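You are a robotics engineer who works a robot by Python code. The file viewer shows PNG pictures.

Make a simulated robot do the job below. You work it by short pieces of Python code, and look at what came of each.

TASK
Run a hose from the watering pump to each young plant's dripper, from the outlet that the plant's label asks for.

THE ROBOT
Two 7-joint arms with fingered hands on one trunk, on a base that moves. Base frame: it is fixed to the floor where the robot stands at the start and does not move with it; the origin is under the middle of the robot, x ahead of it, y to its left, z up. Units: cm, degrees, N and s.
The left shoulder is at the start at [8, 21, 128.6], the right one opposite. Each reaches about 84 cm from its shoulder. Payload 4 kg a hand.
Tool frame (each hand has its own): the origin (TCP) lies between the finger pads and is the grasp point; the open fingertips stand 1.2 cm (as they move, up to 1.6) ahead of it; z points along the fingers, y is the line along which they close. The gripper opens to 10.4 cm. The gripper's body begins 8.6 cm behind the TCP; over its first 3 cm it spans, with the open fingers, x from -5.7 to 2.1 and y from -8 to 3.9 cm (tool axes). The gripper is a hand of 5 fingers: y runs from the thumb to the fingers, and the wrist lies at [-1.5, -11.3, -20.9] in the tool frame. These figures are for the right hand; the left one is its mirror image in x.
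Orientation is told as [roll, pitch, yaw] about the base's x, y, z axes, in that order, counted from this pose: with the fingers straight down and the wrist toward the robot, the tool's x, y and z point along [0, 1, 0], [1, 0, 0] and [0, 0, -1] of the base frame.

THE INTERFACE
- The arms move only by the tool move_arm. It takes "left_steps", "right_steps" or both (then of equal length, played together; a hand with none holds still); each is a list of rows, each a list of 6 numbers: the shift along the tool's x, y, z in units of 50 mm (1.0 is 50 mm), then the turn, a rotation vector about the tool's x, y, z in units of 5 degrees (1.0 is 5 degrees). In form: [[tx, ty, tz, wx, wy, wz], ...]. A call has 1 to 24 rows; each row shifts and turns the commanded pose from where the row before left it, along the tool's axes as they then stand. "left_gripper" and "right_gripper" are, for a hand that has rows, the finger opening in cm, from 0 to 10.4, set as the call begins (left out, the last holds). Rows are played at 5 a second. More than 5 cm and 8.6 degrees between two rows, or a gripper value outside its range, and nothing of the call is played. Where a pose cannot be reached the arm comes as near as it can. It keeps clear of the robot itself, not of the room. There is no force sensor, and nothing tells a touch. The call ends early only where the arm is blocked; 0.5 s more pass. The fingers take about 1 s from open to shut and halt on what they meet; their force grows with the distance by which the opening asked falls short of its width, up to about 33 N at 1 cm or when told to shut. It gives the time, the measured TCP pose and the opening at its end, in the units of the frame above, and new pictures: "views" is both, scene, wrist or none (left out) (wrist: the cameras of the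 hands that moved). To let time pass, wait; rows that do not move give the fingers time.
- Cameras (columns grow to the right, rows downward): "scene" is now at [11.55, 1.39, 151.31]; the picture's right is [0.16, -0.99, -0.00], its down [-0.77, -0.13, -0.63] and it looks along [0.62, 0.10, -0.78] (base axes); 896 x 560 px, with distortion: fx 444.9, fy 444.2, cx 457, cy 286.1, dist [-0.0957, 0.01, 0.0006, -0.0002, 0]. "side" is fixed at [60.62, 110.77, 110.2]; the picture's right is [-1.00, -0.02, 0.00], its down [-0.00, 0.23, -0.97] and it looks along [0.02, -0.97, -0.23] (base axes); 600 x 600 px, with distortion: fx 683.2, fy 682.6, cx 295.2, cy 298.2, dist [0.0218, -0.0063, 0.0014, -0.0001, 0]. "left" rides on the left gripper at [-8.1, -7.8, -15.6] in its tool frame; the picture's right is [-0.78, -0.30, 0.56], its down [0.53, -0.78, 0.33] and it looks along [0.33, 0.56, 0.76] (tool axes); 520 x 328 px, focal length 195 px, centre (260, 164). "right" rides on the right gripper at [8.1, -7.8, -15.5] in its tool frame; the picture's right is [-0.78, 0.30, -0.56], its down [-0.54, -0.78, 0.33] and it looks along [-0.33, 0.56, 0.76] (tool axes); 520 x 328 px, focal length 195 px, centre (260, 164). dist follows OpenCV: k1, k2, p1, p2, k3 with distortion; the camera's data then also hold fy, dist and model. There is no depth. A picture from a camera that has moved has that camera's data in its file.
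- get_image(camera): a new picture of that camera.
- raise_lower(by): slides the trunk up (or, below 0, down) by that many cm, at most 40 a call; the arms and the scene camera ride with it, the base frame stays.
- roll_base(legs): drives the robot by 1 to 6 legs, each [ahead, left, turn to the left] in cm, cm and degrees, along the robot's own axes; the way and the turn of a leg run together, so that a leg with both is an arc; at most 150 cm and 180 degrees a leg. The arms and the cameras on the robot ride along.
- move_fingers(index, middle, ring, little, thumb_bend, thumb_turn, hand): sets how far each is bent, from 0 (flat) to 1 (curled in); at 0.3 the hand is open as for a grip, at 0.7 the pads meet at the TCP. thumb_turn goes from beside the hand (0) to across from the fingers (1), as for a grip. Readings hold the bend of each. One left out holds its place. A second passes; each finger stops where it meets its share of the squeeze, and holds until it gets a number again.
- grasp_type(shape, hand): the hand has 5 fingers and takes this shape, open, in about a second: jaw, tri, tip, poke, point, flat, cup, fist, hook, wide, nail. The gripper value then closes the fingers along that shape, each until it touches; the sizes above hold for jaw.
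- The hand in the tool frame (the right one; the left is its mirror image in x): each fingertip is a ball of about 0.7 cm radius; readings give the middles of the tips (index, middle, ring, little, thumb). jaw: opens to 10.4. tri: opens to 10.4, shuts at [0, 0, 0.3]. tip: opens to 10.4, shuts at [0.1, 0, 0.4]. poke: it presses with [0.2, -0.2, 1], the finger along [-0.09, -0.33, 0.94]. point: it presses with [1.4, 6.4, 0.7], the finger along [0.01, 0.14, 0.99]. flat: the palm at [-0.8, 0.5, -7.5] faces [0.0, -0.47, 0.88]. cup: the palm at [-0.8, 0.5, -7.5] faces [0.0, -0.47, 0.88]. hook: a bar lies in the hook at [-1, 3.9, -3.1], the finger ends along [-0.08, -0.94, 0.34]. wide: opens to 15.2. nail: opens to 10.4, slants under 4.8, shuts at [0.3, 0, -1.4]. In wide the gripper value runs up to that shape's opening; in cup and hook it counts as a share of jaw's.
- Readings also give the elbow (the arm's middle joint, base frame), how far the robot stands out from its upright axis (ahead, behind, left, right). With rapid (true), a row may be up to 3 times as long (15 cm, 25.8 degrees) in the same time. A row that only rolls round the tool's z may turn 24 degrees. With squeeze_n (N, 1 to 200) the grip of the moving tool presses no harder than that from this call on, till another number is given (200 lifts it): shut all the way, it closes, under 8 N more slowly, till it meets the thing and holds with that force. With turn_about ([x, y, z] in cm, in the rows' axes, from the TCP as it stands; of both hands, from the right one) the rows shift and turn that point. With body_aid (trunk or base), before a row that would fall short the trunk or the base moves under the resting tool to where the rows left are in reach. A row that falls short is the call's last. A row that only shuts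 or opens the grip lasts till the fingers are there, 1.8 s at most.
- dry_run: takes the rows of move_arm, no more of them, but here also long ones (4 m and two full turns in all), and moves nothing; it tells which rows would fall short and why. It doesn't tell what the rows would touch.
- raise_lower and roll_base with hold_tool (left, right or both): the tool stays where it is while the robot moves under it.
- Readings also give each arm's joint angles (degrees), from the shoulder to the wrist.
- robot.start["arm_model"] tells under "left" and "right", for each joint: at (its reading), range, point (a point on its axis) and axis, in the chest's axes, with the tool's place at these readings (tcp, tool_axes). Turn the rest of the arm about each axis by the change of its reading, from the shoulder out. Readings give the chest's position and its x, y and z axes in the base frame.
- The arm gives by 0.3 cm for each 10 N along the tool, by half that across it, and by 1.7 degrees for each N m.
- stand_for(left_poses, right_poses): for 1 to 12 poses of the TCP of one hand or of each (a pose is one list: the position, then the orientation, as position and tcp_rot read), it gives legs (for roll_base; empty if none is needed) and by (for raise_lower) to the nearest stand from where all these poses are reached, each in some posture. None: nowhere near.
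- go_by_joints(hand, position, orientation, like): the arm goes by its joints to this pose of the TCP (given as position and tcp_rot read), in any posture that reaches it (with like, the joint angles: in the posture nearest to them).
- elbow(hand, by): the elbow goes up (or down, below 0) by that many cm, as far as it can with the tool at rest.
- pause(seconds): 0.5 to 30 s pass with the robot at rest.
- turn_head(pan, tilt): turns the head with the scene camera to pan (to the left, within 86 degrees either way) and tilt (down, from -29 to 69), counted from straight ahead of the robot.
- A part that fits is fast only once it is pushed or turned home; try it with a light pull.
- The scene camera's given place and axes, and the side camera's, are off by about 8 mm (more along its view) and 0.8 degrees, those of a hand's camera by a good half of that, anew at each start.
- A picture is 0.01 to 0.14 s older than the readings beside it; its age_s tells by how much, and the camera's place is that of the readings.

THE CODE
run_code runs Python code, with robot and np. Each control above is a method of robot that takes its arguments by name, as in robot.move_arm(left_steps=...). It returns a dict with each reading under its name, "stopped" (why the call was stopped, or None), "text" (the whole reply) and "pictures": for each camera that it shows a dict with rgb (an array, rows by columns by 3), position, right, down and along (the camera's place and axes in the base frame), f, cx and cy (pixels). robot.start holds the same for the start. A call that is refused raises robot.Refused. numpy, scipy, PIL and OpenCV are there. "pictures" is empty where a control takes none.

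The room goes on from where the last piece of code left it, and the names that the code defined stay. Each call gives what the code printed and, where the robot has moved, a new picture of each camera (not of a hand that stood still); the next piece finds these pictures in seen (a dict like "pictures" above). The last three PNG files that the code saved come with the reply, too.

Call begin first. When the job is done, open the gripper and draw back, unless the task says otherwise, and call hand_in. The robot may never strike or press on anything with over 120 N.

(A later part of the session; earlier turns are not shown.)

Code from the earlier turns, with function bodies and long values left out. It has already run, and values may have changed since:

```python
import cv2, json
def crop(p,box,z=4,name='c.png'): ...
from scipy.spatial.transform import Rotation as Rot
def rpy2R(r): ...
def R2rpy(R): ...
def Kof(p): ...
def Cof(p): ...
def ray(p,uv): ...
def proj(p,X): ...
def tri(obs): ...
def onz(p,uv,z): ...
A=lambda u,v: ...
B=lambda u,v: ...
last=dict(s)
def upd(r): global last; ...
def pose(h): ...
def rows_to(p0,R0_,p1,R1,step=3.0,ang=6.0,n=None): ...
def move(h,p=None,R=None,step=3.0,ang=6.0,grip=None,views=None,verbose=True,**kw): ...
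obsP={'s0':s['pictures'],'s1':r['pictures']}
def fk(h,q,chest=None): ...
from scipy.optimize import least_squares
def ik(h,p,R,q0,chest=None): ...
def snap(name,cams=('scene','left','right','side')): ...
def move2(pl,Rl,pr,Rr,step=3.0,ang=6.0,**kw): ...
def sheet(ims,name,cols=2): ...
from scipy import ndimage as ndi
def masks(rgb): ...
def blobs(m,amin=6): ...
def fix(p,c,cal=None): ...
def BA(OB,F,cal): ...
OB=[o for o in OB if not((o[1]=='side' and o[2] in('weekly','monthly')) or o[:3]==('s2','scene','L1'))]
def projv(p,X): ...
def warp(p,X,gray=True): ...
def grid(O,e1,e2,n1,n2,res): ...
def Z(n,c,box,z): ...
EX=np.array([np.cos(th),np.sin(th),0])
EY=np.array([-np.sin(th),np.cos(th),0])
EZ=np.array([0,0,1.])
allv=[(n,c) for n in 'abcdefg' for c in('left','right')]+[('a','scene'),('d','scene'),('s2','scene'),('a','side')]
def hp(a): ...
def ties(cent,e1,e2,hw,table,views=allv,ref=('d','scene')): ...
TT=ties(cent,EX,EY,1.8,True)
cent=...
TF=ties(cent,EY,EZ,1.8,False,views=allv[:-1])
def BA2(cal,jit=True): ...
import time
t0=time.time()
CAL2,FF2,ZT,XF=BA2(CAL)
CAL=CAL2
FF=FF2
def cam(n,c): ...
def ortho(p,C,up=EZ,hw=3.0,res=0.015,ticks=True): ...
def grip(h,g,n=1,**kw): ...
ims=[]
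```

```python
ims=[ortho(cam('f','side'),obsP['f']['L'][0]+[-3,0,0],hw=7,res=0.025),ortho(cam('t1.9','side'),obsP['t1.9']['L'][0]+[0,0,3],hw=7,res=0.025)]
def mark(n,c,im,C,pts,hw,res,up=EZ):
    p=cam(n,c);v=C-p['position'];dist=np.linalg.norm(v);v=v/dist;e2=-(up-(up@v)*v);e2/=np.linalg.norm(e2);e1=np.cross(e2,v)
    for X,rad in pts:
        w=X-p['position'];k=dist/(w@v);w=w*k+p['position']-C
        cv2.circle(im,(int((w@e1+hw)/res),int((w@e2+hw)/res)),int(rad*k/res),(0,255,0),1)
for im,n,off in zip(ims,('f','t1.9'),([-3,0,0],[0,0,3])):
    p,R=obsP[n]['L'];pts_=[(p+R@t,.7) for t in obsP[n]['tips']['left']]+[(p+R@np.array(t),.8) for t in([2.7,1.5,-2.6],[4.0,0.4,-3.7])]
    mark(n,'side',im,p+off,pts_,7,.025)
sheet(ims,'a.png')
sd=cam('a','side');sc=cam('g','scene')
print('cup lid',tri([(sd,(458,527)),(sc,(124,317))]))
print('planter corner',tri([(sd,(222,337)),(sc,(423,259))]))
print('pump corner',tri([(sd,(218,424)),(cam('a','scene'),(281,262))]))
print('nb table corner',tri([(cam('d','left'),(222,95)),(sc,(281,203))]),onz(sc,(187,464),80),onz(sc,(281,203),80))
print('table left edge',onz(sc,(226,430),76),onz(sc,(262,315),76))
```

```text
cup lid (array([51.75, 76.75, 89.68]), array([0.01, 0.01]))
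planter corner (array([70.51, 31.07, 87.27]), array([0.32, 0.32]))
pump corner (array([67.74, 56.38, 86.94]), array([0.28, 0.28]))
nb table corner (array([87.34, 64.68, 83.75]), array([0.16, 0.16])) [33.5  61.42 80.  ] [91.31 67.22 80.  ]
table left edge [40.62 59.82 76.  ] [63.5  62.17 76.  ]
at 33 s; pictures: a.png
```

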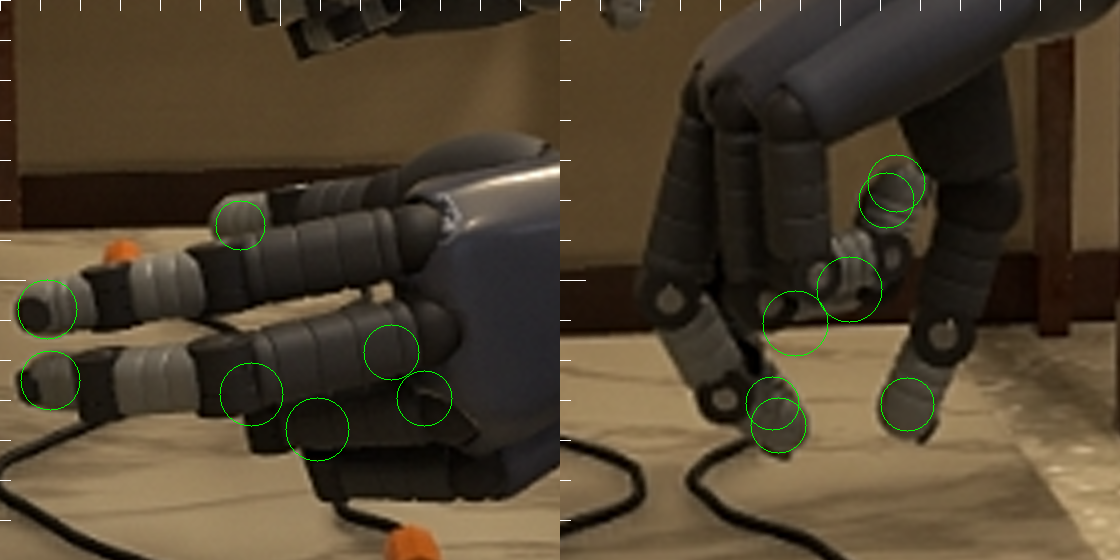

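```python
print('nb edge',onz(sc,(187,464),83.7),onz(sc,(281,203),83.7))
DIM=dict(r=0.95,Lb=2.7,L=3.6,r2=0.4)
def cpts(Fc,d,D=None):
    D=D or DIM;d=d/np.linalg.norm(d);a=np.cross(d,[0.3,0.2,1] if abs(d[2])<.8 else [1,0,0]);a/=np.linalg.norm(a);b=np.cross(d,a)
    t=np.linspace(0,2*np.pi,24,endpoint=False);ring=np.cos(t)[:,None]*a+np.sin(t)[:,None]*b
    return np.concatenate([Fc-d*s_+r_*ring for s_,r_ in((0,D['r']),(D['Lb'],D['r']),((D['Lb']+D['L'])/2,.6*D['r']+.4*D['r2']),(D['L'],D['r2']))])
def sdist(hull,q):
    a=hull;b=np.roll(hull,-1,0);e=b-a;n=np.stack([e[:,1],-e[:,0]],1);n/=np.linalg.norm(n,axis=1)[:,None]+1e-12
    n*=np.sign(((a-hull.mean(0))*n).sum(1))[:,None]
    return (q@n.T-(a*n).sum(1)).max(1)
from scipy.spatial import ConvexHull
def hullof(p,X):
    u=projv(p,X);return u[ConvexHull(u).vertices]
def contour(p,C,rad=3.0,frac=0.5,keep=None):
    u=projv(p,C[None])[0];k=p['f']/((C-p['position'])@p['along'])*rad*1.2;H,W=p['rgb'].shape[:2]
    x0,x1,y0,y1=int(max(0,u[0]-k)),int(min(W,u[0]+k)),int(max(0,u[1]-k)),int(min(H,u[1]+k))
    f=p['rgb'][y0:y1,x0:x1].astype(np.float32);z=4
    f=cv2.resize(f,None,fx=z,fy=z,interpolation=cv2.INTER_CUBIC);o=f[...,0]-1.25*f[...,1]
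    if (o>25).sum()<30: return np.zeros((0,2))
    mx=cv2.GaussianBlur(cv2.dilate(o,np.ones((15,15))),(0,0),3)
    m=((o>frac*mx-(1-frac)*12)&(mx>22)).astype(np.uint8);m=ndi.binary_fill_holes(m).astype(np.uint8)
    cs,_=cv2.findContours(m,cv2.RETR_EXTERNAL,cv2.CHAIN_APPROX_NONE)
    q=np.concatenate([c[::3,0] for c in cs if cv2.contourArea(c)>60] or [np.zeros((0,2))])
    return (q+.5)/z-.5+[x0,y0]
def fitcon(ps,Fc,d,prior=(1.0,20.),dims=False,zfix=None,show='f.png',up=EZ,rad=3.0,qs=None):
    d=np.array(d,float)/np.linalg.norm(d);C0=Fc-1.7*d
    if qs is None: qs=[contour(p,C0,rad) for p in ps]
    a=np.cross(d,[0,0,1] if abs(d[2])<.8 else [1,0,0]);a/=np.linalg.norm(a);b=np.cross(d,a)
    def un(x):
        dd=d+np.radians(x[3])*a+np.radians(x[4])*b;dd/=np.linalg.norm(dd)
        return C0+x[:3]+1.7*dd,dd,(dict(zip(DIM,np.array(list(DIM.values()))+x[5:])) if dims else DIM)
    def f(x,c):
        F_,dd,D=un(x);X=cpts(F_,dd,D);R_=[]
        for p,q in zip(ps,qs):
            if len(q)==0: continue
            e=sdist(hullof(p,X),q)+0.12
            cc=np.where(e>0,3*c,c);R_.append(np.sign(e)*cc*np.sqrt(np.log1p((e/cc)**2))/0.8)
        R_+= [x[:3]/prior[0],x[3:5]/prior[1]]
        if zfix is not None: R_.append([(F_[2]-1.7*dd[2]-zfix)/0.05,dd[2]/0.02])
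        return np.concatenate(R_)
    x=np.zeros(9 if dims else 5)
    for c in(2,0.8,0.4): o=least_squares(f,x,args=(c,),diff_step=None,x_scale=[.1,.1,.1,3,3]+[.1]*(len(x)-5));x=o.x
    F_,dd,D=un(x)
    if show: overlay(ps,F_,dd,show,up,qs)
    return (F_,dd,D) if dims else (F_,dd)
def overlay(ps,F_,dd,name,up=EZ,qs=None,nip=None,hw=3.5,res=0.0175,cols=None):
    ims=[];C=F_-1.0*dd
    for i,p in enumerate(ps):
        v=C-p['position'];dist=np.linalg.norm(v);v=v/dist;e2=-(up-(up@v)*v);e2/=np.linalg.norm(e2);e1=np.cross(e2,v)
        im=ortho(p,C,up,hw,res)
        def to(X):
            w=X-p['position'];w=w*(dist/(w@v))[:,None]+p['position']-C;return np.stack([w@e1+hw,w@e2+hw],1)/res
        X=cpts(F_,dd);u=to(X);cv2.polylines(im,[u[ConvexHull(u).vertices].round().astype(np.int32)],True,(0,255,0),1)
        cv2.polylines(im,[u[:24].round().astype(np.int32)],True,(0,255,0),1)
        if qs is not None and len(qs[i]):
            for w in to(np.array([p['position']+ray(p,q)[1]*dist for q in qs[i][::2]])): cv2.circle(im,(int(w[0]),int(w[1])),1,(0,0,255),-1)
        if nip is not None:
            t=np.linspace(0,2*np.pi,24,endpoint=False);ring=np.stack([np.cos(t),np.sin(t),0*t],1)
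            for r_,za,zb in((.35,0,-1.3),(.85,-1.3,-1.72)):
                u=to(np.r_[nip+r_*ring+za*EZ,nip+r_*ring+zb*EZ]);cv2.polylines(im,[u[ConvexHull(u).vertices].round().astype(np.int32)],True,(0,255,255),1)
        ims.append(im)
    sheet(ims,name,cols or min(4,len(ims)))
ps=[cam(n,c) for n,c in[('a','left'),('b','left'),('d','left'),('d','right'),('t1.9','left'),('a','scene'),('a','side')]]
F_,dd,D=fitcon(ps,FF['S1']+1.7*EY,EY,dims=True,show=None);print(F_,dd,D)
DIM=D;S1=fitcon(ps,F_,dd,show='a.png');print(S1)
```

```text
nb edge [32.68 59.06 83.7 ] [87.21 64.53 83.7 ]
[55.5  26.7  76.92] [-0.06  1.   -0.03] {'r': np.float64(0.93765334793877), 'Lb': np.float64(2.6815469634709697), 'L': np.float64(3.7562318035740034), 'r2': np.float64(0.30609323774898584)}
(array([55.5 , 26.7 , 76.92]), array([-0.06,  1.  , -0.03]))
at 33 s; pictures: a.png
```

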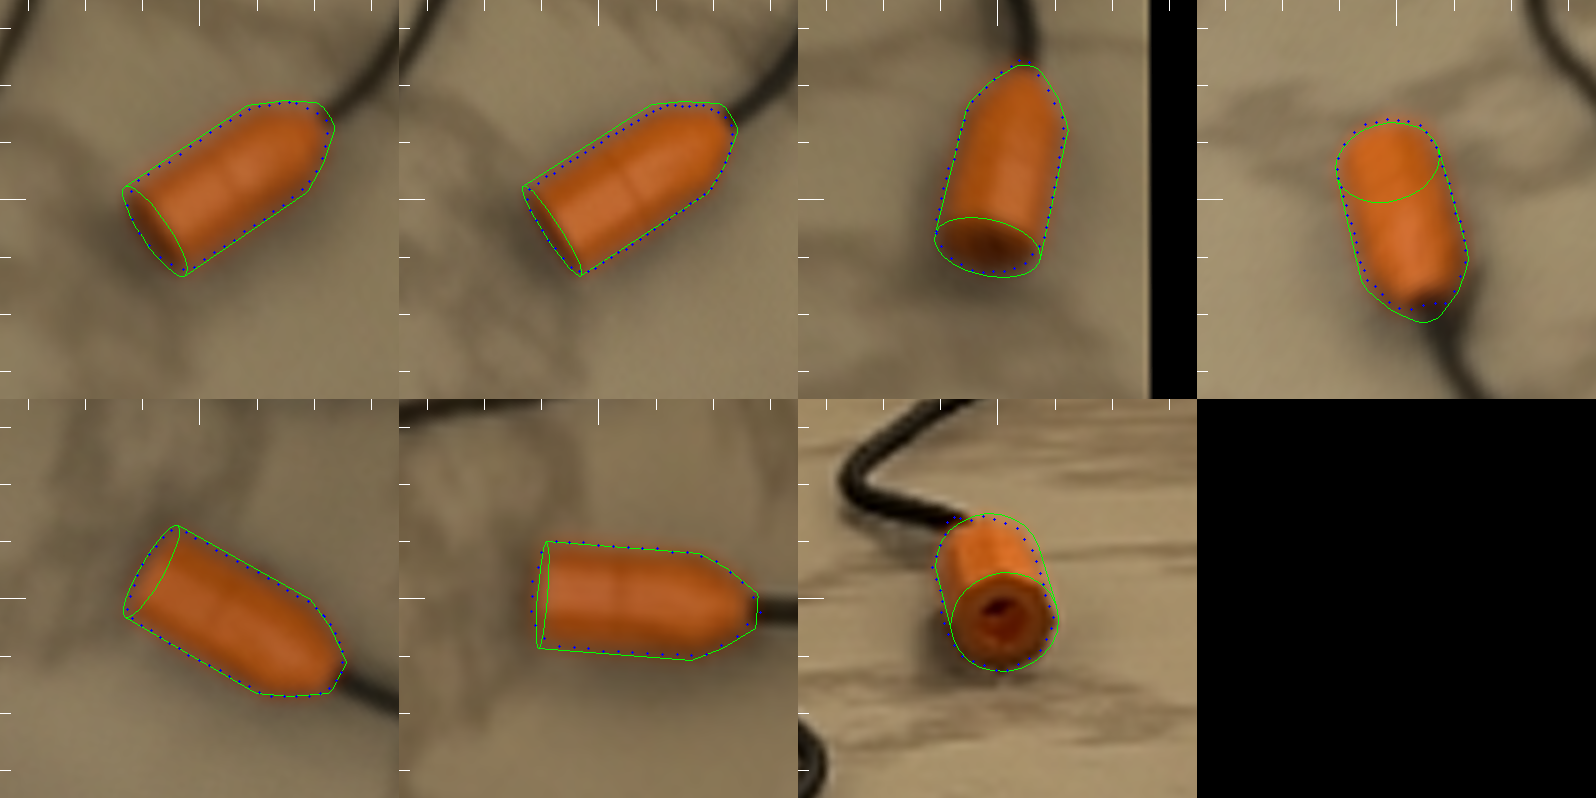

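```python
def grasp_pose(h,Fc,d,alpha=18,sface=1.65,zc=77.05,pitch=0):
    d=np.array([d[0],d[1],0.]);d/=np.linalg.norm(d)
    yaw=np.degrees(np.arctan2(d[1],d[0]))-(90 if h=='left' else -90)
    R=Rot.from_euler('z',yaw,degrees=True).as_matrix()@Rot.from_euler('y',pitch,degrees=True).as_matrix()@rpy2R([alpha if h=='left' else -alpha,0,0])
    c=Fc-sface*d;c[2]=zc
    return c-0.35*R[:,2],R
def settle(h,p,R,tol=0.05,n=3,**kw):
    for i in range(n):
        a,Ra=pose(h)
        if np.linalg.norm(a-p)<tol and np.degrees(Rot.from_matrix(Ra.T@R).magnitude())<0.4: break
        move(h,p,R,verbose=False,**kw)
    print(h,'settled',pose(h)[0],np.array(last[h+'_tcp_rot']),'err',pose(h)[0]-p,np.round(last[h+'_joint angles']))
gp,gR=grasp_pose('left',S1[0],np.array([-0.075,1,0]));print(gp,R2rpy(gR))
move('left',gp+[0,0,4],gR,grip=4.0);move('left',gp+[0,0,2.2],gR,step=1);settle('left',gp+[0,0,2.2],gR)
d=snap('p1');ps=[cam('p1',c) for c in('left','side','scene')]
print(fitcon(ps[:2],*S1,show='a.png'))
```

```text
[55.63 24.94 77.38] [18.    0.    4.29]
left at [55.63 25.06 81.36] [17.8 -0.1  4.5] gap 3.81 err [ 0.    0.12 -0.02] j [ -7.  28. -48.  84. -19. -91.  44.]
left at [55.49 24.93 79.58] [18.   0.1  4. ] gap 3.81 err [-0.14 -0.01 -0.  ] j [ -7.  26. -49.  82. -19. -88.  45.]
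left settled [55.62 24.85 79.56] [18.1  0.1  4.3] err [-0.01 -0.09 -0.02] [ -7.  27. -48.  82. -19. -88.  45.]
(array([55.38, 26.4 , 76.75]), array([-0.1 ,  1.  , -0.01]))
at 37 s; pictures: scene, left, side, a.png
```

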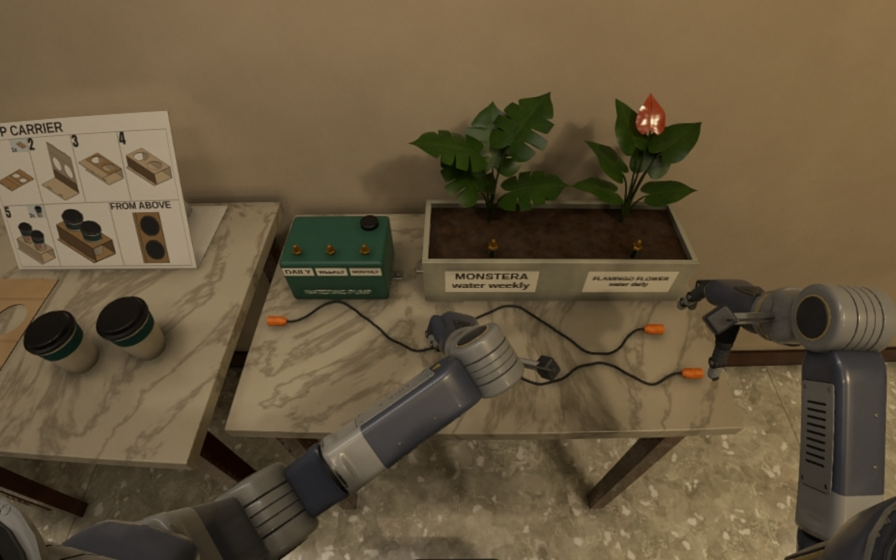

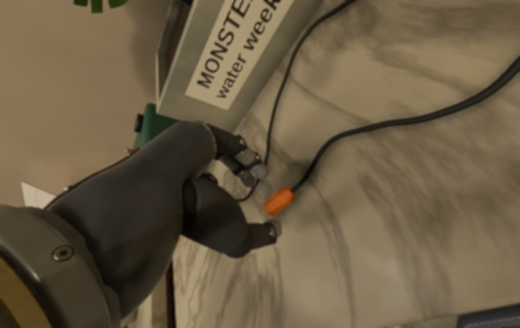

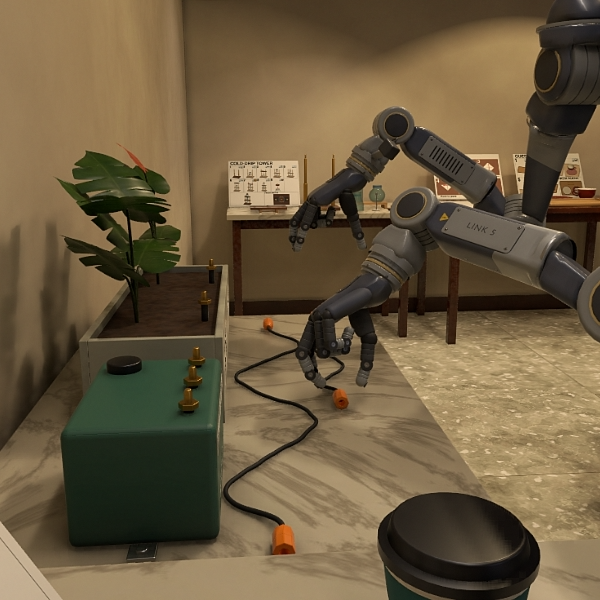

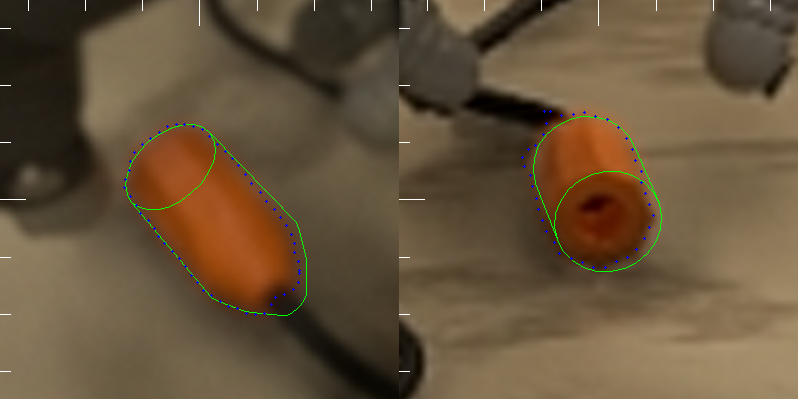

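```python
def shift_vs(p,pref,C,hw=2.0,e1=EX,e2=EY,m=8):
    n=int(hw/.1);Gp=grid(C-(n+m)*.1*(e1+e2),e1,e2,2*(n+m)+1,2*(n+m)+1,.1)
    uv=projv(p,Gp[[0,0,-1,-1],[0,-1,0,-1]]);H,Wd=p['rgb'].shape[:2]
    if not(np.all(uv>2) and np.all(uv[:,0]<Wd-3) and np.all(uv[:,1]<H-3)):return None
    T=hp(warp(pref,Gp))[m:-m,m:-m];sc=cv2.matchTemplate(hp(warp(p,Gp)),T,cv2.TM_CCOEFF_NORMED);i,j=np.unravel_index(sc.argmax(),sc.shape)
    if sc[i,j]<0.75 or min(i,j)<1 or max(i,j)>2*m-1:return None
    g=np.array([sc[i,j+1]-sc[i,j-1],sc[i+1,j]-sc[i-1,j]])/2;hxy=(sc[i+1,j+1]+sc[i-1,j-1]-sc[i+1,j-1]-sc[i-1,j+1])/4
    Hs=np.array([[sc[i,j+1]+sc[i,j-1]-2*sc[i,j],hxy],[hxy,sc[i+1,j]+sc[i-1,j]-2*sc[i,j]]])
    if np.linalg.eigvalsh(Hs).max()>-0.008:return None
    dd=-np.linalg.solve(Hs,g);return .1*((j-m+dd[0])*e1+(i-m+dd[1])*e2)
for n in('p1','t1.9','b'):
    print(n)
    for a in(48,52,56,62,66):
        for b in(10,14,18,22,26):
            C=a*EX+b*EY+76*EZ;e=shift_vs(cam(n,'left'),cam('d','scene'),C)
            if e is not None: print('  ',a,b,e)
overlay([cam('a','side'),cam('p1','side'),cam('t1.9','left'),cam('p1','left')],*S1,'a.png')
for n in('b','t1.9','p1'):
    p=obsP[n]['left'];a,R=obsP[n]['L'];print(R.T@(p['position']-a),Rot.from_matrix(R.T@Cof(p)).as_euler('xyz',degrees=True))
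```

```text
p1
   52 10 [-0.18 -0.18 -0.  ]
   52 18 [-0.19 -0.29 -0.  ]
   52 22 [-0.07 -0.48 -0.  ]
   52 26 [-0.1 -0.5 -0. ]
   56 10 [-0.34 -0.18 -0.  ]
   62 10 [-0.25 -0.14 -0.  ]
   62 14 [-0.22 -0.3  -0.  ]
   62 18 [-0.23 -0.37 -0.  ]
   66 18 [-0.13 -0.34 -0.  ]
t1.9
   52 18 [ 0.07 -0.05  0.  ]
   52 22 [ 0.05 -0.09  0.  ]
   52 26 [ 0.01 -0.08 -0.  ]
   56 10 [-0.11 -0.04 -0.  ]
   56 14 [-0.21 -0.06 -0.  ]
   56 18 [-0.28  0.01  0.  ]
   56 22 [-0.16 -0.06 -0.  ]
   56 26 [-0.   -0.07 -0.  ]
   62 10 [-0.08 -0.06 -0.  ]
   62 14 [-0.06 -0.14 -0.  ]
   62 18 [-0.07 -0.07 -0.  ]
   62 22 [-0.03 -0.1  -0.  ]
   62 26 [-0.05 -0.08 -0.  ]
   66 18 [-0.02 -0.11 -0.  ]
   66 22 [-0.02 -0.09 -0.  ]
b
   52 22 [ 0.04 -0.02  0.  ]
   52 26 [-0.08  0.    0.  ]
   56 18 [-0.31  0.01  0.  ]
   56 22 [-0.16  0.    0.  ]
   56 26 [-0.04 -0.01 -0.  ]
   62 14 [-0.06  0.04  0.  ]
   62 18 [-0.14 -0.    0.  ]
   62 22 [-0.1  -0.02 -0.  ]
   62 26 [-0.1  -0.03 -0.  ]
   66 18 [-0.13 -0.    0.  ]
   66 22 [-0.08 -0.    0.  ]
   66 26 [-0.07 -0.01  0.  ]
[ -8.38  -7.83 -15.34] [  23.55  -33.98 -159.24]
[ -8.31  -7.83 -15.39] [  23.61  -33.86 -159.14]
[ -8.33  -7.76 -15.33] [  23.54  -33.73 -159.21]
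at 37 s; pictures: a.png
```

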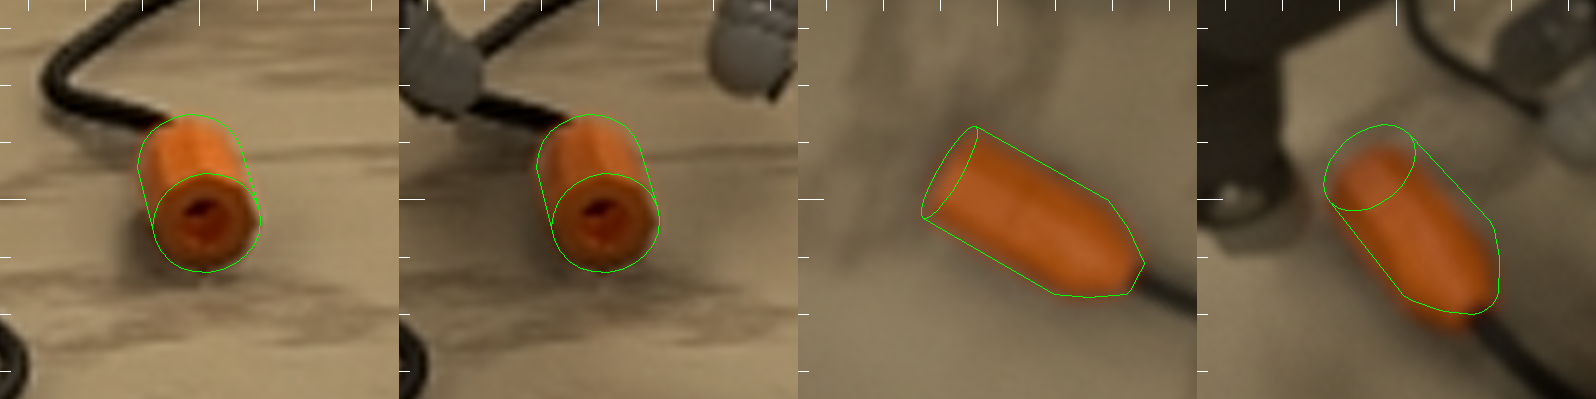

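```python
def tipsview(n,h,cams,hw=4,res=0.0175,up=EZ):
    ims=[];p,R=obsP[n]['L' if h=='left' else 'R']
    for c in cams:
        im=ortho(cam(n,c),p,up,hw,res);mark(n,c,im,p,[(p+R@t,.7) for t in obsP[n]['tips'][h][[0,1,4]]],hw,res,up);ims.append(im)
    return ims
sheet(tipsview('p1','left',['side','left'])+tipsview('t1.9','left',['side','left']),'a.png')
print(obsP['p1']['left']['age_s'])
d=snap('p1b',('left','side'))
for k in('p1','p1b'):print(obsP[k]['left']['position'],obsP[k]['L'][0])
vv=[('p1','left'),('p1b','left'),('t1.9','left'),('d','scene'),('a','side'),('b','left')]
cent=[np.array([0,0,76.])+a*EX+b*EY for a in np.arange(48,72,3) for b in np.arange(-10,40,3)]
T2=ties(cent,EX,EY,1.8,True,views=vv)
cent=[73.0*EX+b*EY+z*EZ for b in [19.6,15,11,7,3.2] for z in (84,80.2)]
T3=ties(cent,EY,EZ,1.8,False,views=[v for v in vv if v[1]!='side'])
for tv in vv[:3]:
    XU=[]
    for T,(nrm,off) in((T2,(EZ,ZT)),(T3,(EX,73.0))):
        for C,ob in T:
            ob=dict(ob)
            if tv in ob and('d','scene') in ob:
                o,v=ray(cam('d','scene'),ob['d','scene']);XU.append((o+v*(off-o@nrm)/(v@nrm),ob[tv]))
    X=np.array([a for a,b in XU]);U=np.array([b for a,b in XU])
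    o=least_squares(lambda x:np.r_[(projv(fix(obsP[tv[0]][tv[1]],'left',{'left':x}),X)-U).ravel()/.3,(x-CAL['left'])/1.],CAL['left'],loss='soft_l1')
    print(tv,len(X),o.x,CAL['left'],np.median(np.abs(o.fun))*.3,'world shift',Cof(obsP[tv[0]]['left'])@(o.x-CAL['left'])[:3])
```

```text
0.037
[48.85 11.62 91.56] [55.62 24.85 79.56]
[48.85 11.62 91.56] [55.62 24.85 79.56]
('p1', 'left') 9 [-0.33  0.18  0.52 -0.16 -0.09 -0.14] [ 0.02  0.27  0.59 -0.07 -0.08 -0.15] 0.0769869999683408 world shift [0.13 0.11 0.33]
('p1b', 'left') 9 [-0.34  0.18  0.51 -0.16 -0.08 -0.15] [ 0.02  0.27  0.59 -0.07 -0.08 -0.15] 0.0692010336026101 world shift [0.13 0.11 0.34]
('t1.9', 'left') 28 [-0.07  0.31  0.61 -0.03 -0.06 -0.25] [ 0.02  0.27  0.59 -0.07 -0.08 -0.15] 0.08044984291361601 world shift [-0.    0.1   0.03]
at 37 s; pictures: a.png
```

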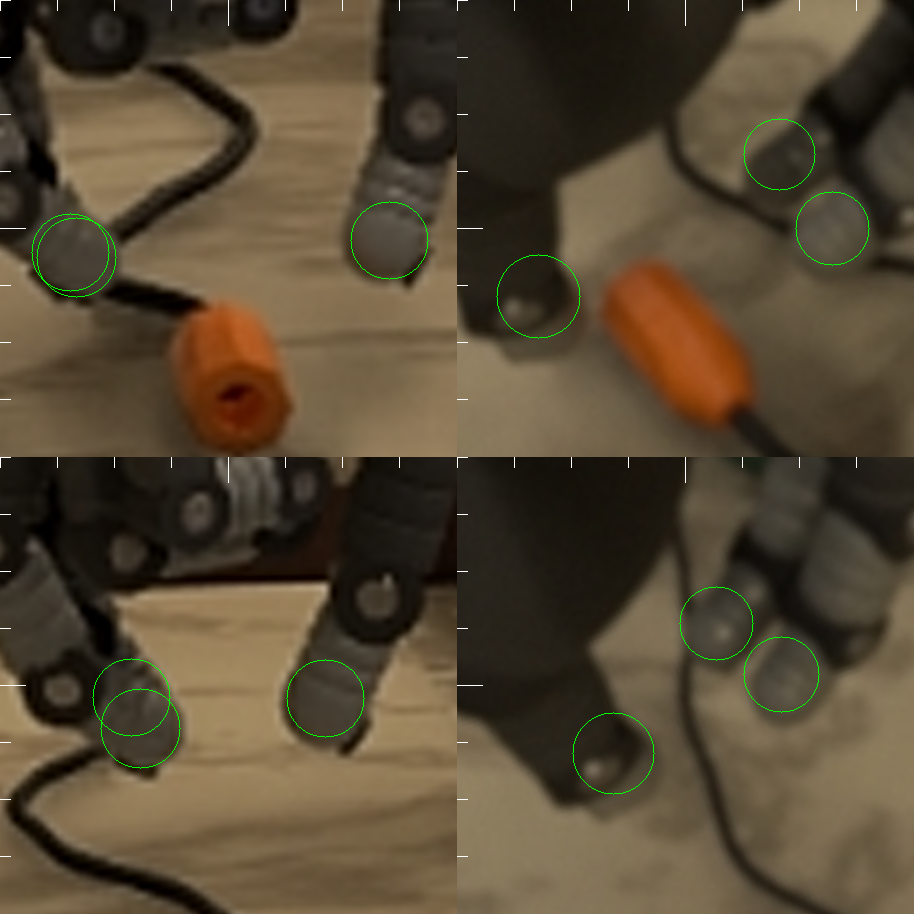

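```python
allv=[(n,c) for n in 'abcdefg' for c in('left','right')]+[('p1','left'),('t1.9','left'),('p1','right'),('a','scene'),('d','scene'),('s2','scene'),('a','side')]
cent=[np.array([0,0,76.])+a*EX+b*EY for a in np.arange(48,72,3) for b in np.arange(-26,54,3)]
TT=ties(cent,EX,EY,1.8,True,views=allv)
cent=[73.0*EX+b*EY+z*EZ for b in [19.6,15,11,7,3.2,-6,-10,-14,-18,-22.8] for z in (84,80.2)]+[73.1*EX+b*EY+85*EZ for b in (46,43,40,37,34,31.5)]
TF=ties(cent,EY,EZ,1.8,False,views=allv[:-1])
def BA3(cal,js=(.1,.1),focal=False):
    cs=list(cal);names=list(FF)
    Xs=[FF[k] for k in names]+[t[0] for t in TT]+[t[0] for t in TF];nT=len(TT);k0=len(names)
    ob=[((n,c),names.index(k),u,0.7) for n,c,k,u in OB]
    for i,t in enumerate(TT+TF): ob+=[(v,k0+i,u,0.2) for v,u in t[1]]
    vs=sorted({o[0] for o in ob});grp={v:[j for j,o in enumerate(ob) if o[0]==v] for v in vs}
    pi=np.array([o[1] for o in ob]);U=np.array([o[2] for o in ob]);sg=np.array([o[3] for o in ob])
    nv=len(vs);o1=25+6*nv
    def f(x):
        ca={c:x[6*i:6*i+6] for i,c in enumerate(cs)};X=x[o1:].reshape(-1,3);R_=np.zeros((len(ob),2));J=x[25:o1].reshape(-1,6)
        for a,v in enumerate(vs):
            R_[grp[v]]=projv(fix(obsP[v[0]][v[1]],v[1],{v[1]:ca[v[1]]+J[a]}),X[pi[grp[v]]])-U[grp[v]]
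        e=(R_/sg[:,None]).ravel();e=np.sign(e)*np.sqrt(2*(np.sqrt(1+e*e)-1))
        return np.r_[e,(X[k0:k0+nT,2]-x[24])/0.03,np.concatenate([ca[c]/(0.9 if c in('scene','side') else 0.45) for c in cs]),(J/([js[0]]*3+[js[1]]*3)).ravel()]
    x0=np.r_[np.concatenate([cal[c] for c in cs]),76.,np.zeros(6*nv),np.ravel(Xs)]
    o=least_squares(f,x0,max_nfev=15)
    x=o.x;X=x[o1:].reshape(-1,3);rr=o.fun[:2*len(ob)].reshape(-1,2)*sg[:,None]
    print('rms',np.sqrt((rr**2).mean()),np.median(np.abs(rr)),'table',x[24])
    for a,v in enumerate(vs): 
        J=x[25+6*a:31+6*a];C=Cof(obsP[v[0]][v[1]]);print(v,len(grp[v]),C@J[:3],C@J[3:])
    return {c:x[6*i:6*i+6] for i,c in enumerate(cs)},{k:X[i] for i,k in enumerate(names)},x[24],X[k0+nT:]
CAL3,FF3,ZT3,XF=BA3(CAL);print(CAL3)
for k in FF3:print(k,FF3[k],FF3[k]-FF[k])
```

```text
rms 0.14251961817725758 0.04699123518250026 table 75.83645165167016
('a', 'left') 36 [-0.02 -0.04  0.01] [-0.    0.   -0.05]
('a', 'right') 25 [-0.1  -0.02 -0.07] [ 0.03  0.08 -0.04]
('a', 'scene') 81 [0.01 0.   0.  ] [-0.  0.  0.]
('a', 'side') 28 [-0.01  0.    0.  ] [-0. -0. -0.]
('b', 'left') 26 [-0.02  0.    0.05] [-0.03 -0.01 -0.03]
('b', 'right') 29 [ 0.01  0.07 -0.02] [ 0.09 -0.01 -0.03]
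('c', 'left') 25 [-0.07 -0.03 -0.11] [-0.05  0.05  0.06]
('c', 'right') 29 [0.01 0.1  0.03] [-0.03 -0.   -0.03]
('d', 'left') 30 [ 0.06  0.04 -0.01] [ 0.03  0.03 -0.01]
('d', 'right') 34 [-0.   -0.1  -0.01] [-0.07 -0.03  0.02]
('d', 'scene') 83 [0.02 0.01 0.01] [-0.    0.01  0.  ]
('e', 'left') 3 [0.01 0.01 0.02] [ 0.01 -0.01 -0.  ]
('e', 'right') 5 [ 0.02 -0.06 -0.05] [-0.05  0.   -0.03]
('f', 'left') 3 [0.04 0.03 0.05] [ 0.02 -0.03  0.  ]
('f', 'right') 15 [-0.03  0.02  0.  ] [ 0.03 -0.    0.04]
('g', 'left') 14 [ 0.05 -0.03 -0.06] [ 0.01 -0.02  0.05]
('g', 'right') 21 [ 0.03 -0.03 -0.04] [0.   0.01 0.01]
('p1', 'left') 12 [0.03 0.03 0.17] [ 0.05 -0.   -0.01]
('p1', 'right') 27 [0.01 0.   0.05] [-0.02 -0.03  0.04]
('s2', 'scene') 55 [-0.04 -0.02  0.01] [ 0.01 -0.02 -0.01]
('t1.9', 'left') 41 [-0.01  0.01 -0.03] [-0.02 -0.01  0.05]
{'scene': array([ 0.27, -0.65, -1.97,  1.05,  0.15,  0.22]), 'side': array([ 0.45, -0.06, -0.1 ,  0.11,  0.06,  0.19]), 'left': array([-0.07,  0.22,  0.68, -0.18, -0.04, -0.13]), 'right': array([ 0.27, -0.07, -0.26, -0.04, -0.07,  0.04])}
L1 [62.04 58.43 76.84] [ 0.08  0.13 -0.14]
L2 [ 67.23 -12.15  77.06] [ 0.01 -0.02 -0.13]
S1 [55.62 25.02 76.93] [ 0.05  0.04 -0.13]
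S2 [ 58.42 -17.47  77.09] [-0.02 -0.01 -0.13]
daily [70.53 54.12 87.77] [ 0.13  0.12 -0.12]
fla [76.84 -6.86 88.94] [ 0.04 -0.04 -0.11]
mon [74.18 19.02 88.95] [ 0.1   0.03 -0.12]
monthly [71.73 41.78 87.75] [ 0.12  0.08 -0.12]
weekly [71.06 47.94 87.77] [ 0.06  0.08 -0.07]
at 37 s; pictures: none, as the robot has not moved
```

```python
CAL,FF,ZT=CAL3,FF3,ZT3
ps=[cam(n,c) for n,c in[('a','left'),('b','left'),('d','left'),('d','right'),('t1.9','left'),('p1','left'),('a','scene'),('a','side')]]
S1=fitcon(ps,*S1,show=None);print(S1)
gp,gR=grasp_pose('left',S1[0],S1[1],zc=ZT+1.1)
move('left',gp+[0,0,.6],gR,step=0.6,verbose=False);move('left',gp,gR,step=0.3)
d=snap('p2',('left','side'));ims=tipsview('p2','left',['side','left'])
grip('left',2.6,2)
grip('left',0,5,squeeze_n=8)
d=snap('p3',('left','side'));ims+=tipsview('p3','left',['side','left']);sheet(ims,'a.png')
print(pose('left')[0])
```

```text
(array([55.55, 26.75, 76.76]), array([-0.06,  1.  , -0.03]))
left at [55.73 24.94 77.44] [18.1 -0.2  3.4] gap 3.84 err [ 0.07 -0.06  0.17] j [ -7.  25. -49.  79. -20. -84.  46.]
gap 2.28 tips [[-0.87, 1.71, 0.3], [0.87, 1.86, 0.28], [0.0, -1.65, 0.13]] [0.62, 0.62, 0.99, 1.0, 0.62, 1.0]
gap 1.34 tips [[-0.73, 1.36, 0.41], [0.85, 1.24, 0.34], [0.02, -1.5, 0.31]] [0.64, 0.65, 1.0, 1.0, 0.65, 1.0]
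[55.85 25.06 77.48]
at 42 s; pictures: scene, left, side, a.png
```

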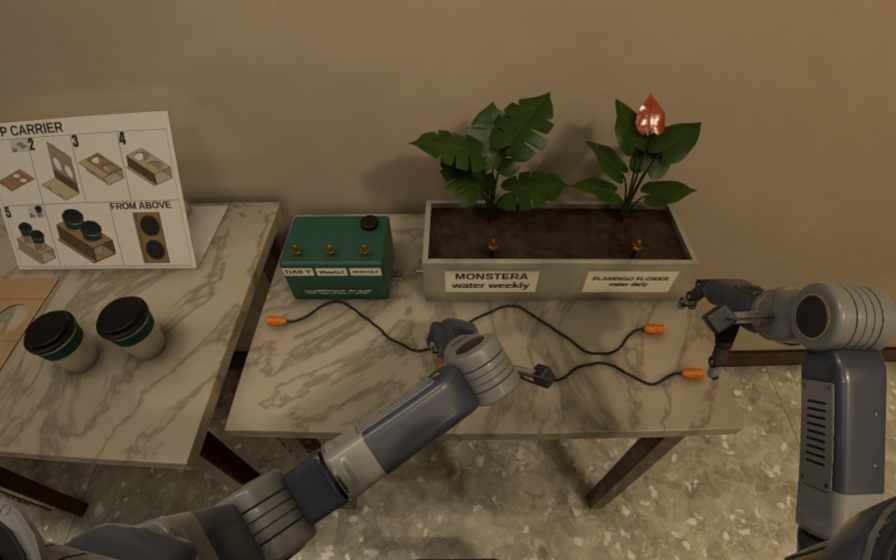

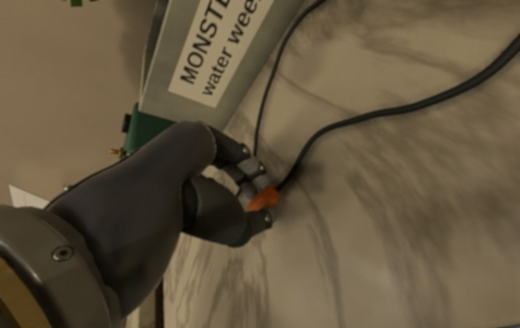

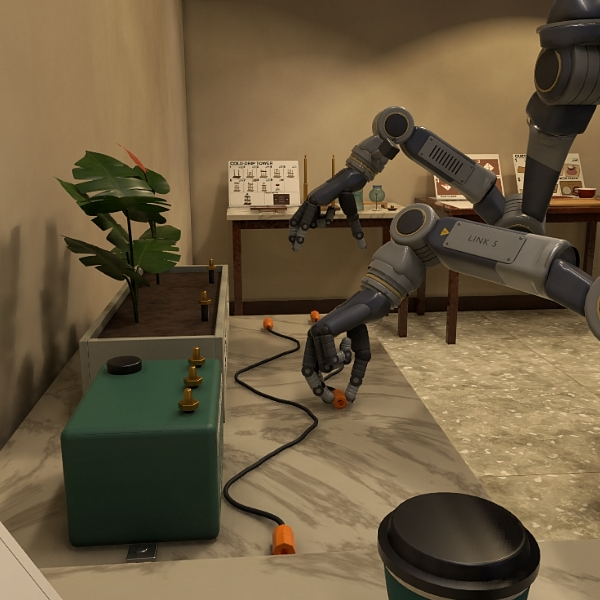

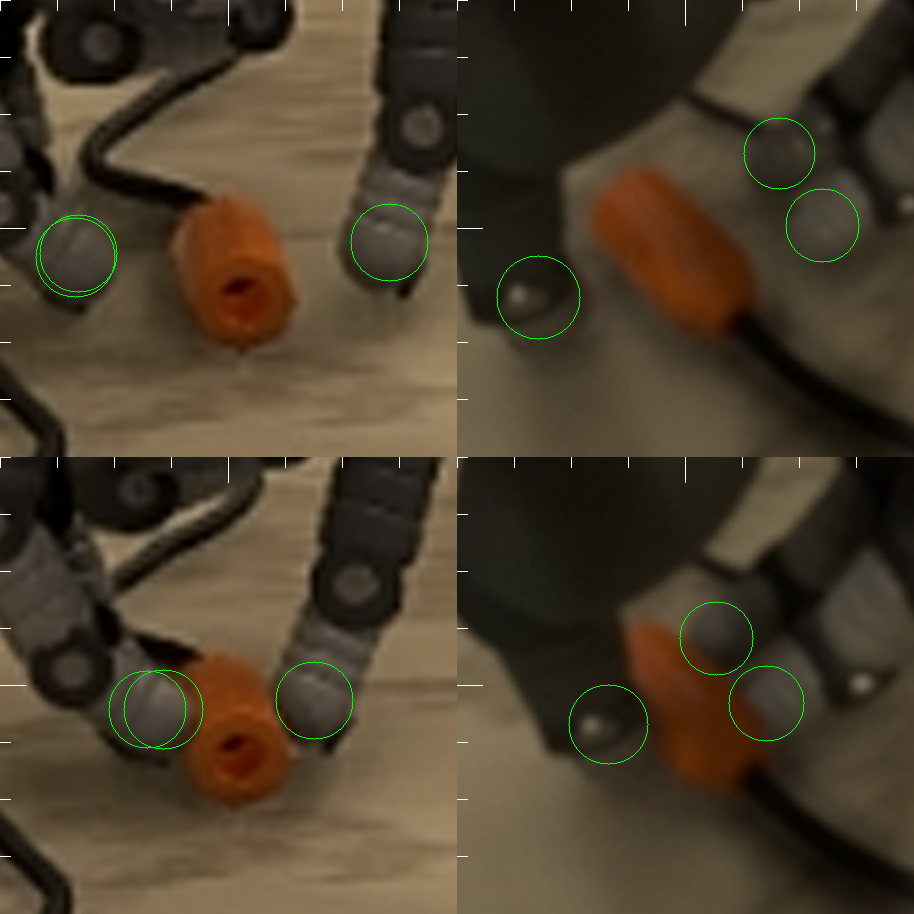

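```python
grip('left',3.6,3)
move('left',pose('left')[0]+[0,0,0.8],verbose=False)
d=snap('p4',('left','side'))
c_=fitcon([cam('p4','left'),cam('p4','side')],*S1,show='f.png',zfix=ZT+.95);print(c_)
gp,gR=grasp_pose('left',S1[0],np.array([-.075,1,0]),alpha=8,zc=ZT+0.9)
move('left',gp+[0,0,.8],gR,ang=4)
for dz in(.4,.15,0): move('left',gp+[0,0,dz],gR); print(np.array(last['left_fingertips'])[[0,1,4]].tolist())
d=snap('p5',('left','side'));sheet(tipsview('p5','left',['side','left']),'a.png')
```

```text
gap 3.81 tips [[-0.82, 2.66, 0.3], [0.9, 2.43, 0.34], [0.02, -2.6, 0.29]] [0.55, 0.56, 0.95, 0.96, 0.55, 1.0]
(array([55.78, 26.83, 76.84]), array([-0.06,  1.  ,  0.02]))
left at [55.84 25.07 77.76] [ 7.7 -0.1  4.4] gap 3.72 err [ 0.16  0.01 -0.12] j [ -1.  20. -46.  85. -17. -78.  45.]
left at [55.64 24.98 77.6 ] [8.1 0.  4.3] gap 3.72 err [-0.04 -0.08  0.12] j [ -2.  20. -46.  85. -17. -78.  45.]
[[-0.82, 2.48, 0.47], [0.9, 2.43, 0.34], [0.02, -2.6, 0.29]]
left at [55.66 25.09 77.43] [ 8.2 -0.1  4.4] gap 3.72 err [-0.02  0.03  0.2 ] j [ -1.  20. -46.  84. -17. -77.  45.]
[[-0.85, 2.4, 0.41], [0.9, 2.43, 0.34], [0.02, -2.6, 0.29]]
left at [55.85 24.9  77.38] [ 7.8 -0.8  4.3] gap 3.59 err [ 0.17 -0.16  0.3 ] j [ -1.  20. -46.  84. -18. -76.  45.]
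[[-0.84, 2.3, 0.35], [0.9, 2.43, 0.34], [0.02, -2.6, 0.29]]
at 47 s; pictures: scene, left, side, f.png, a.png
```

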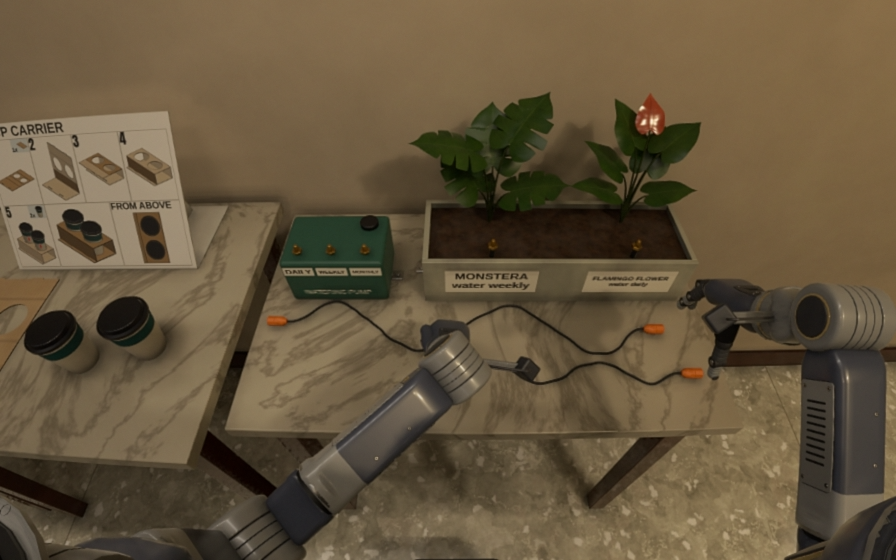

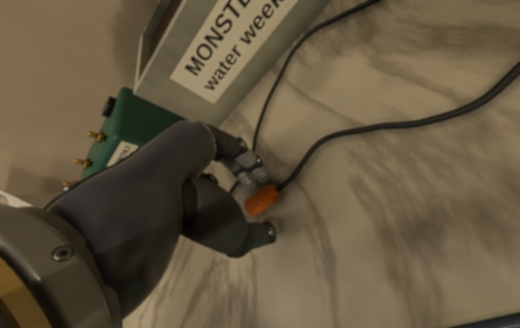

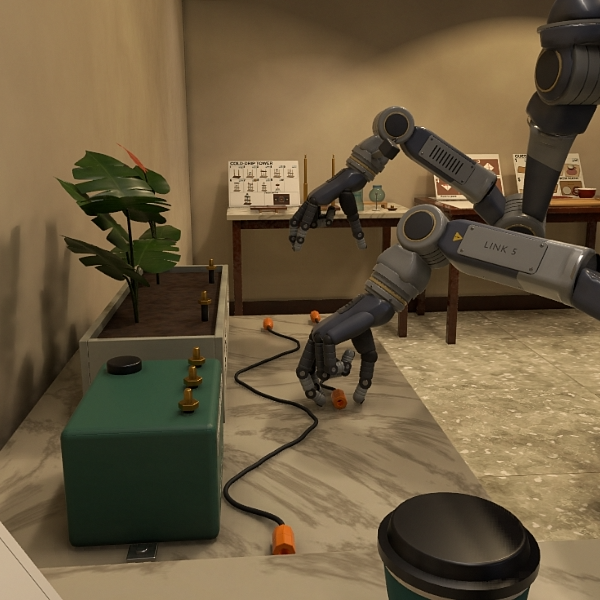

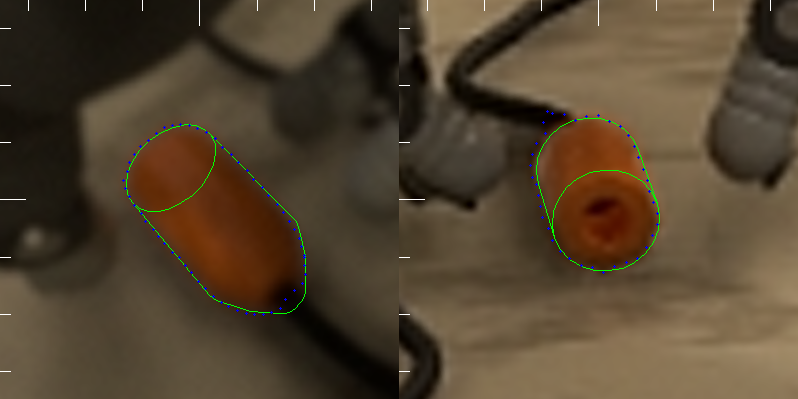

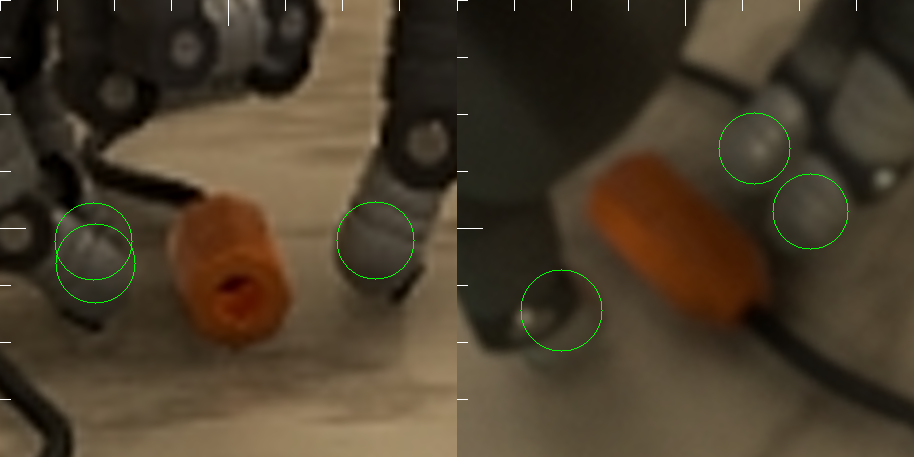

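```python
grip('left',0,5,squeeze_n=10);print(pose('left')[0])
d=snap('p6',('left','side'));ims=tipsview('p6','left',['side','left'])
move('left',pose('left')[0]+[0,0,3],step=0.8)
grip('left',0,3,squeeze_n=22)
d=snap('p7',('left','side'));ims+=tipsview('p7','left',['side','left']);sheet(ims,'a.png')
a,R=pose('left')
c_=fitcon([cam('p7','left'),cam('p7','side')],a+1.7*EY-[0,0,.35],EY,show='f.png');print(c_,R.T@(c_[0]-a),R.T@c_[1])
```

```text
gap 1.16 tips [[-0.92, 1.23, 0.32], [0.89, 1.14, 0.41], [-0.02, -1.66, 0.3]] [0.66, 0.66, 1.0, 1.0, 0.64, 1.0]
[55.82 25.01 77.29]
left at [55.76 25.16 79.89] [ 8.  -0.2  4.3] gap 1.17 err [-0.06  0.15 -0.4 ] j [ -2.  22. -45.  88. -16. -82.  43.]
gap 0.96 tips [[-0.77, 1.09, 0.35], [0.89, 1.08, 0.38], [0.11, -1.61, 0.36]] [0.67, 0.67, 1.0, 1.0, 0.64, 1.0]
(array([55.47, 26.68, 79.2 ]), array([-0.05,  1.  , -0.08])) [ 1.41 -0.17  0.85] [0.97 0.02 0.22]
at 52 s; pictures: scene, left, side, a.png, f.png
```

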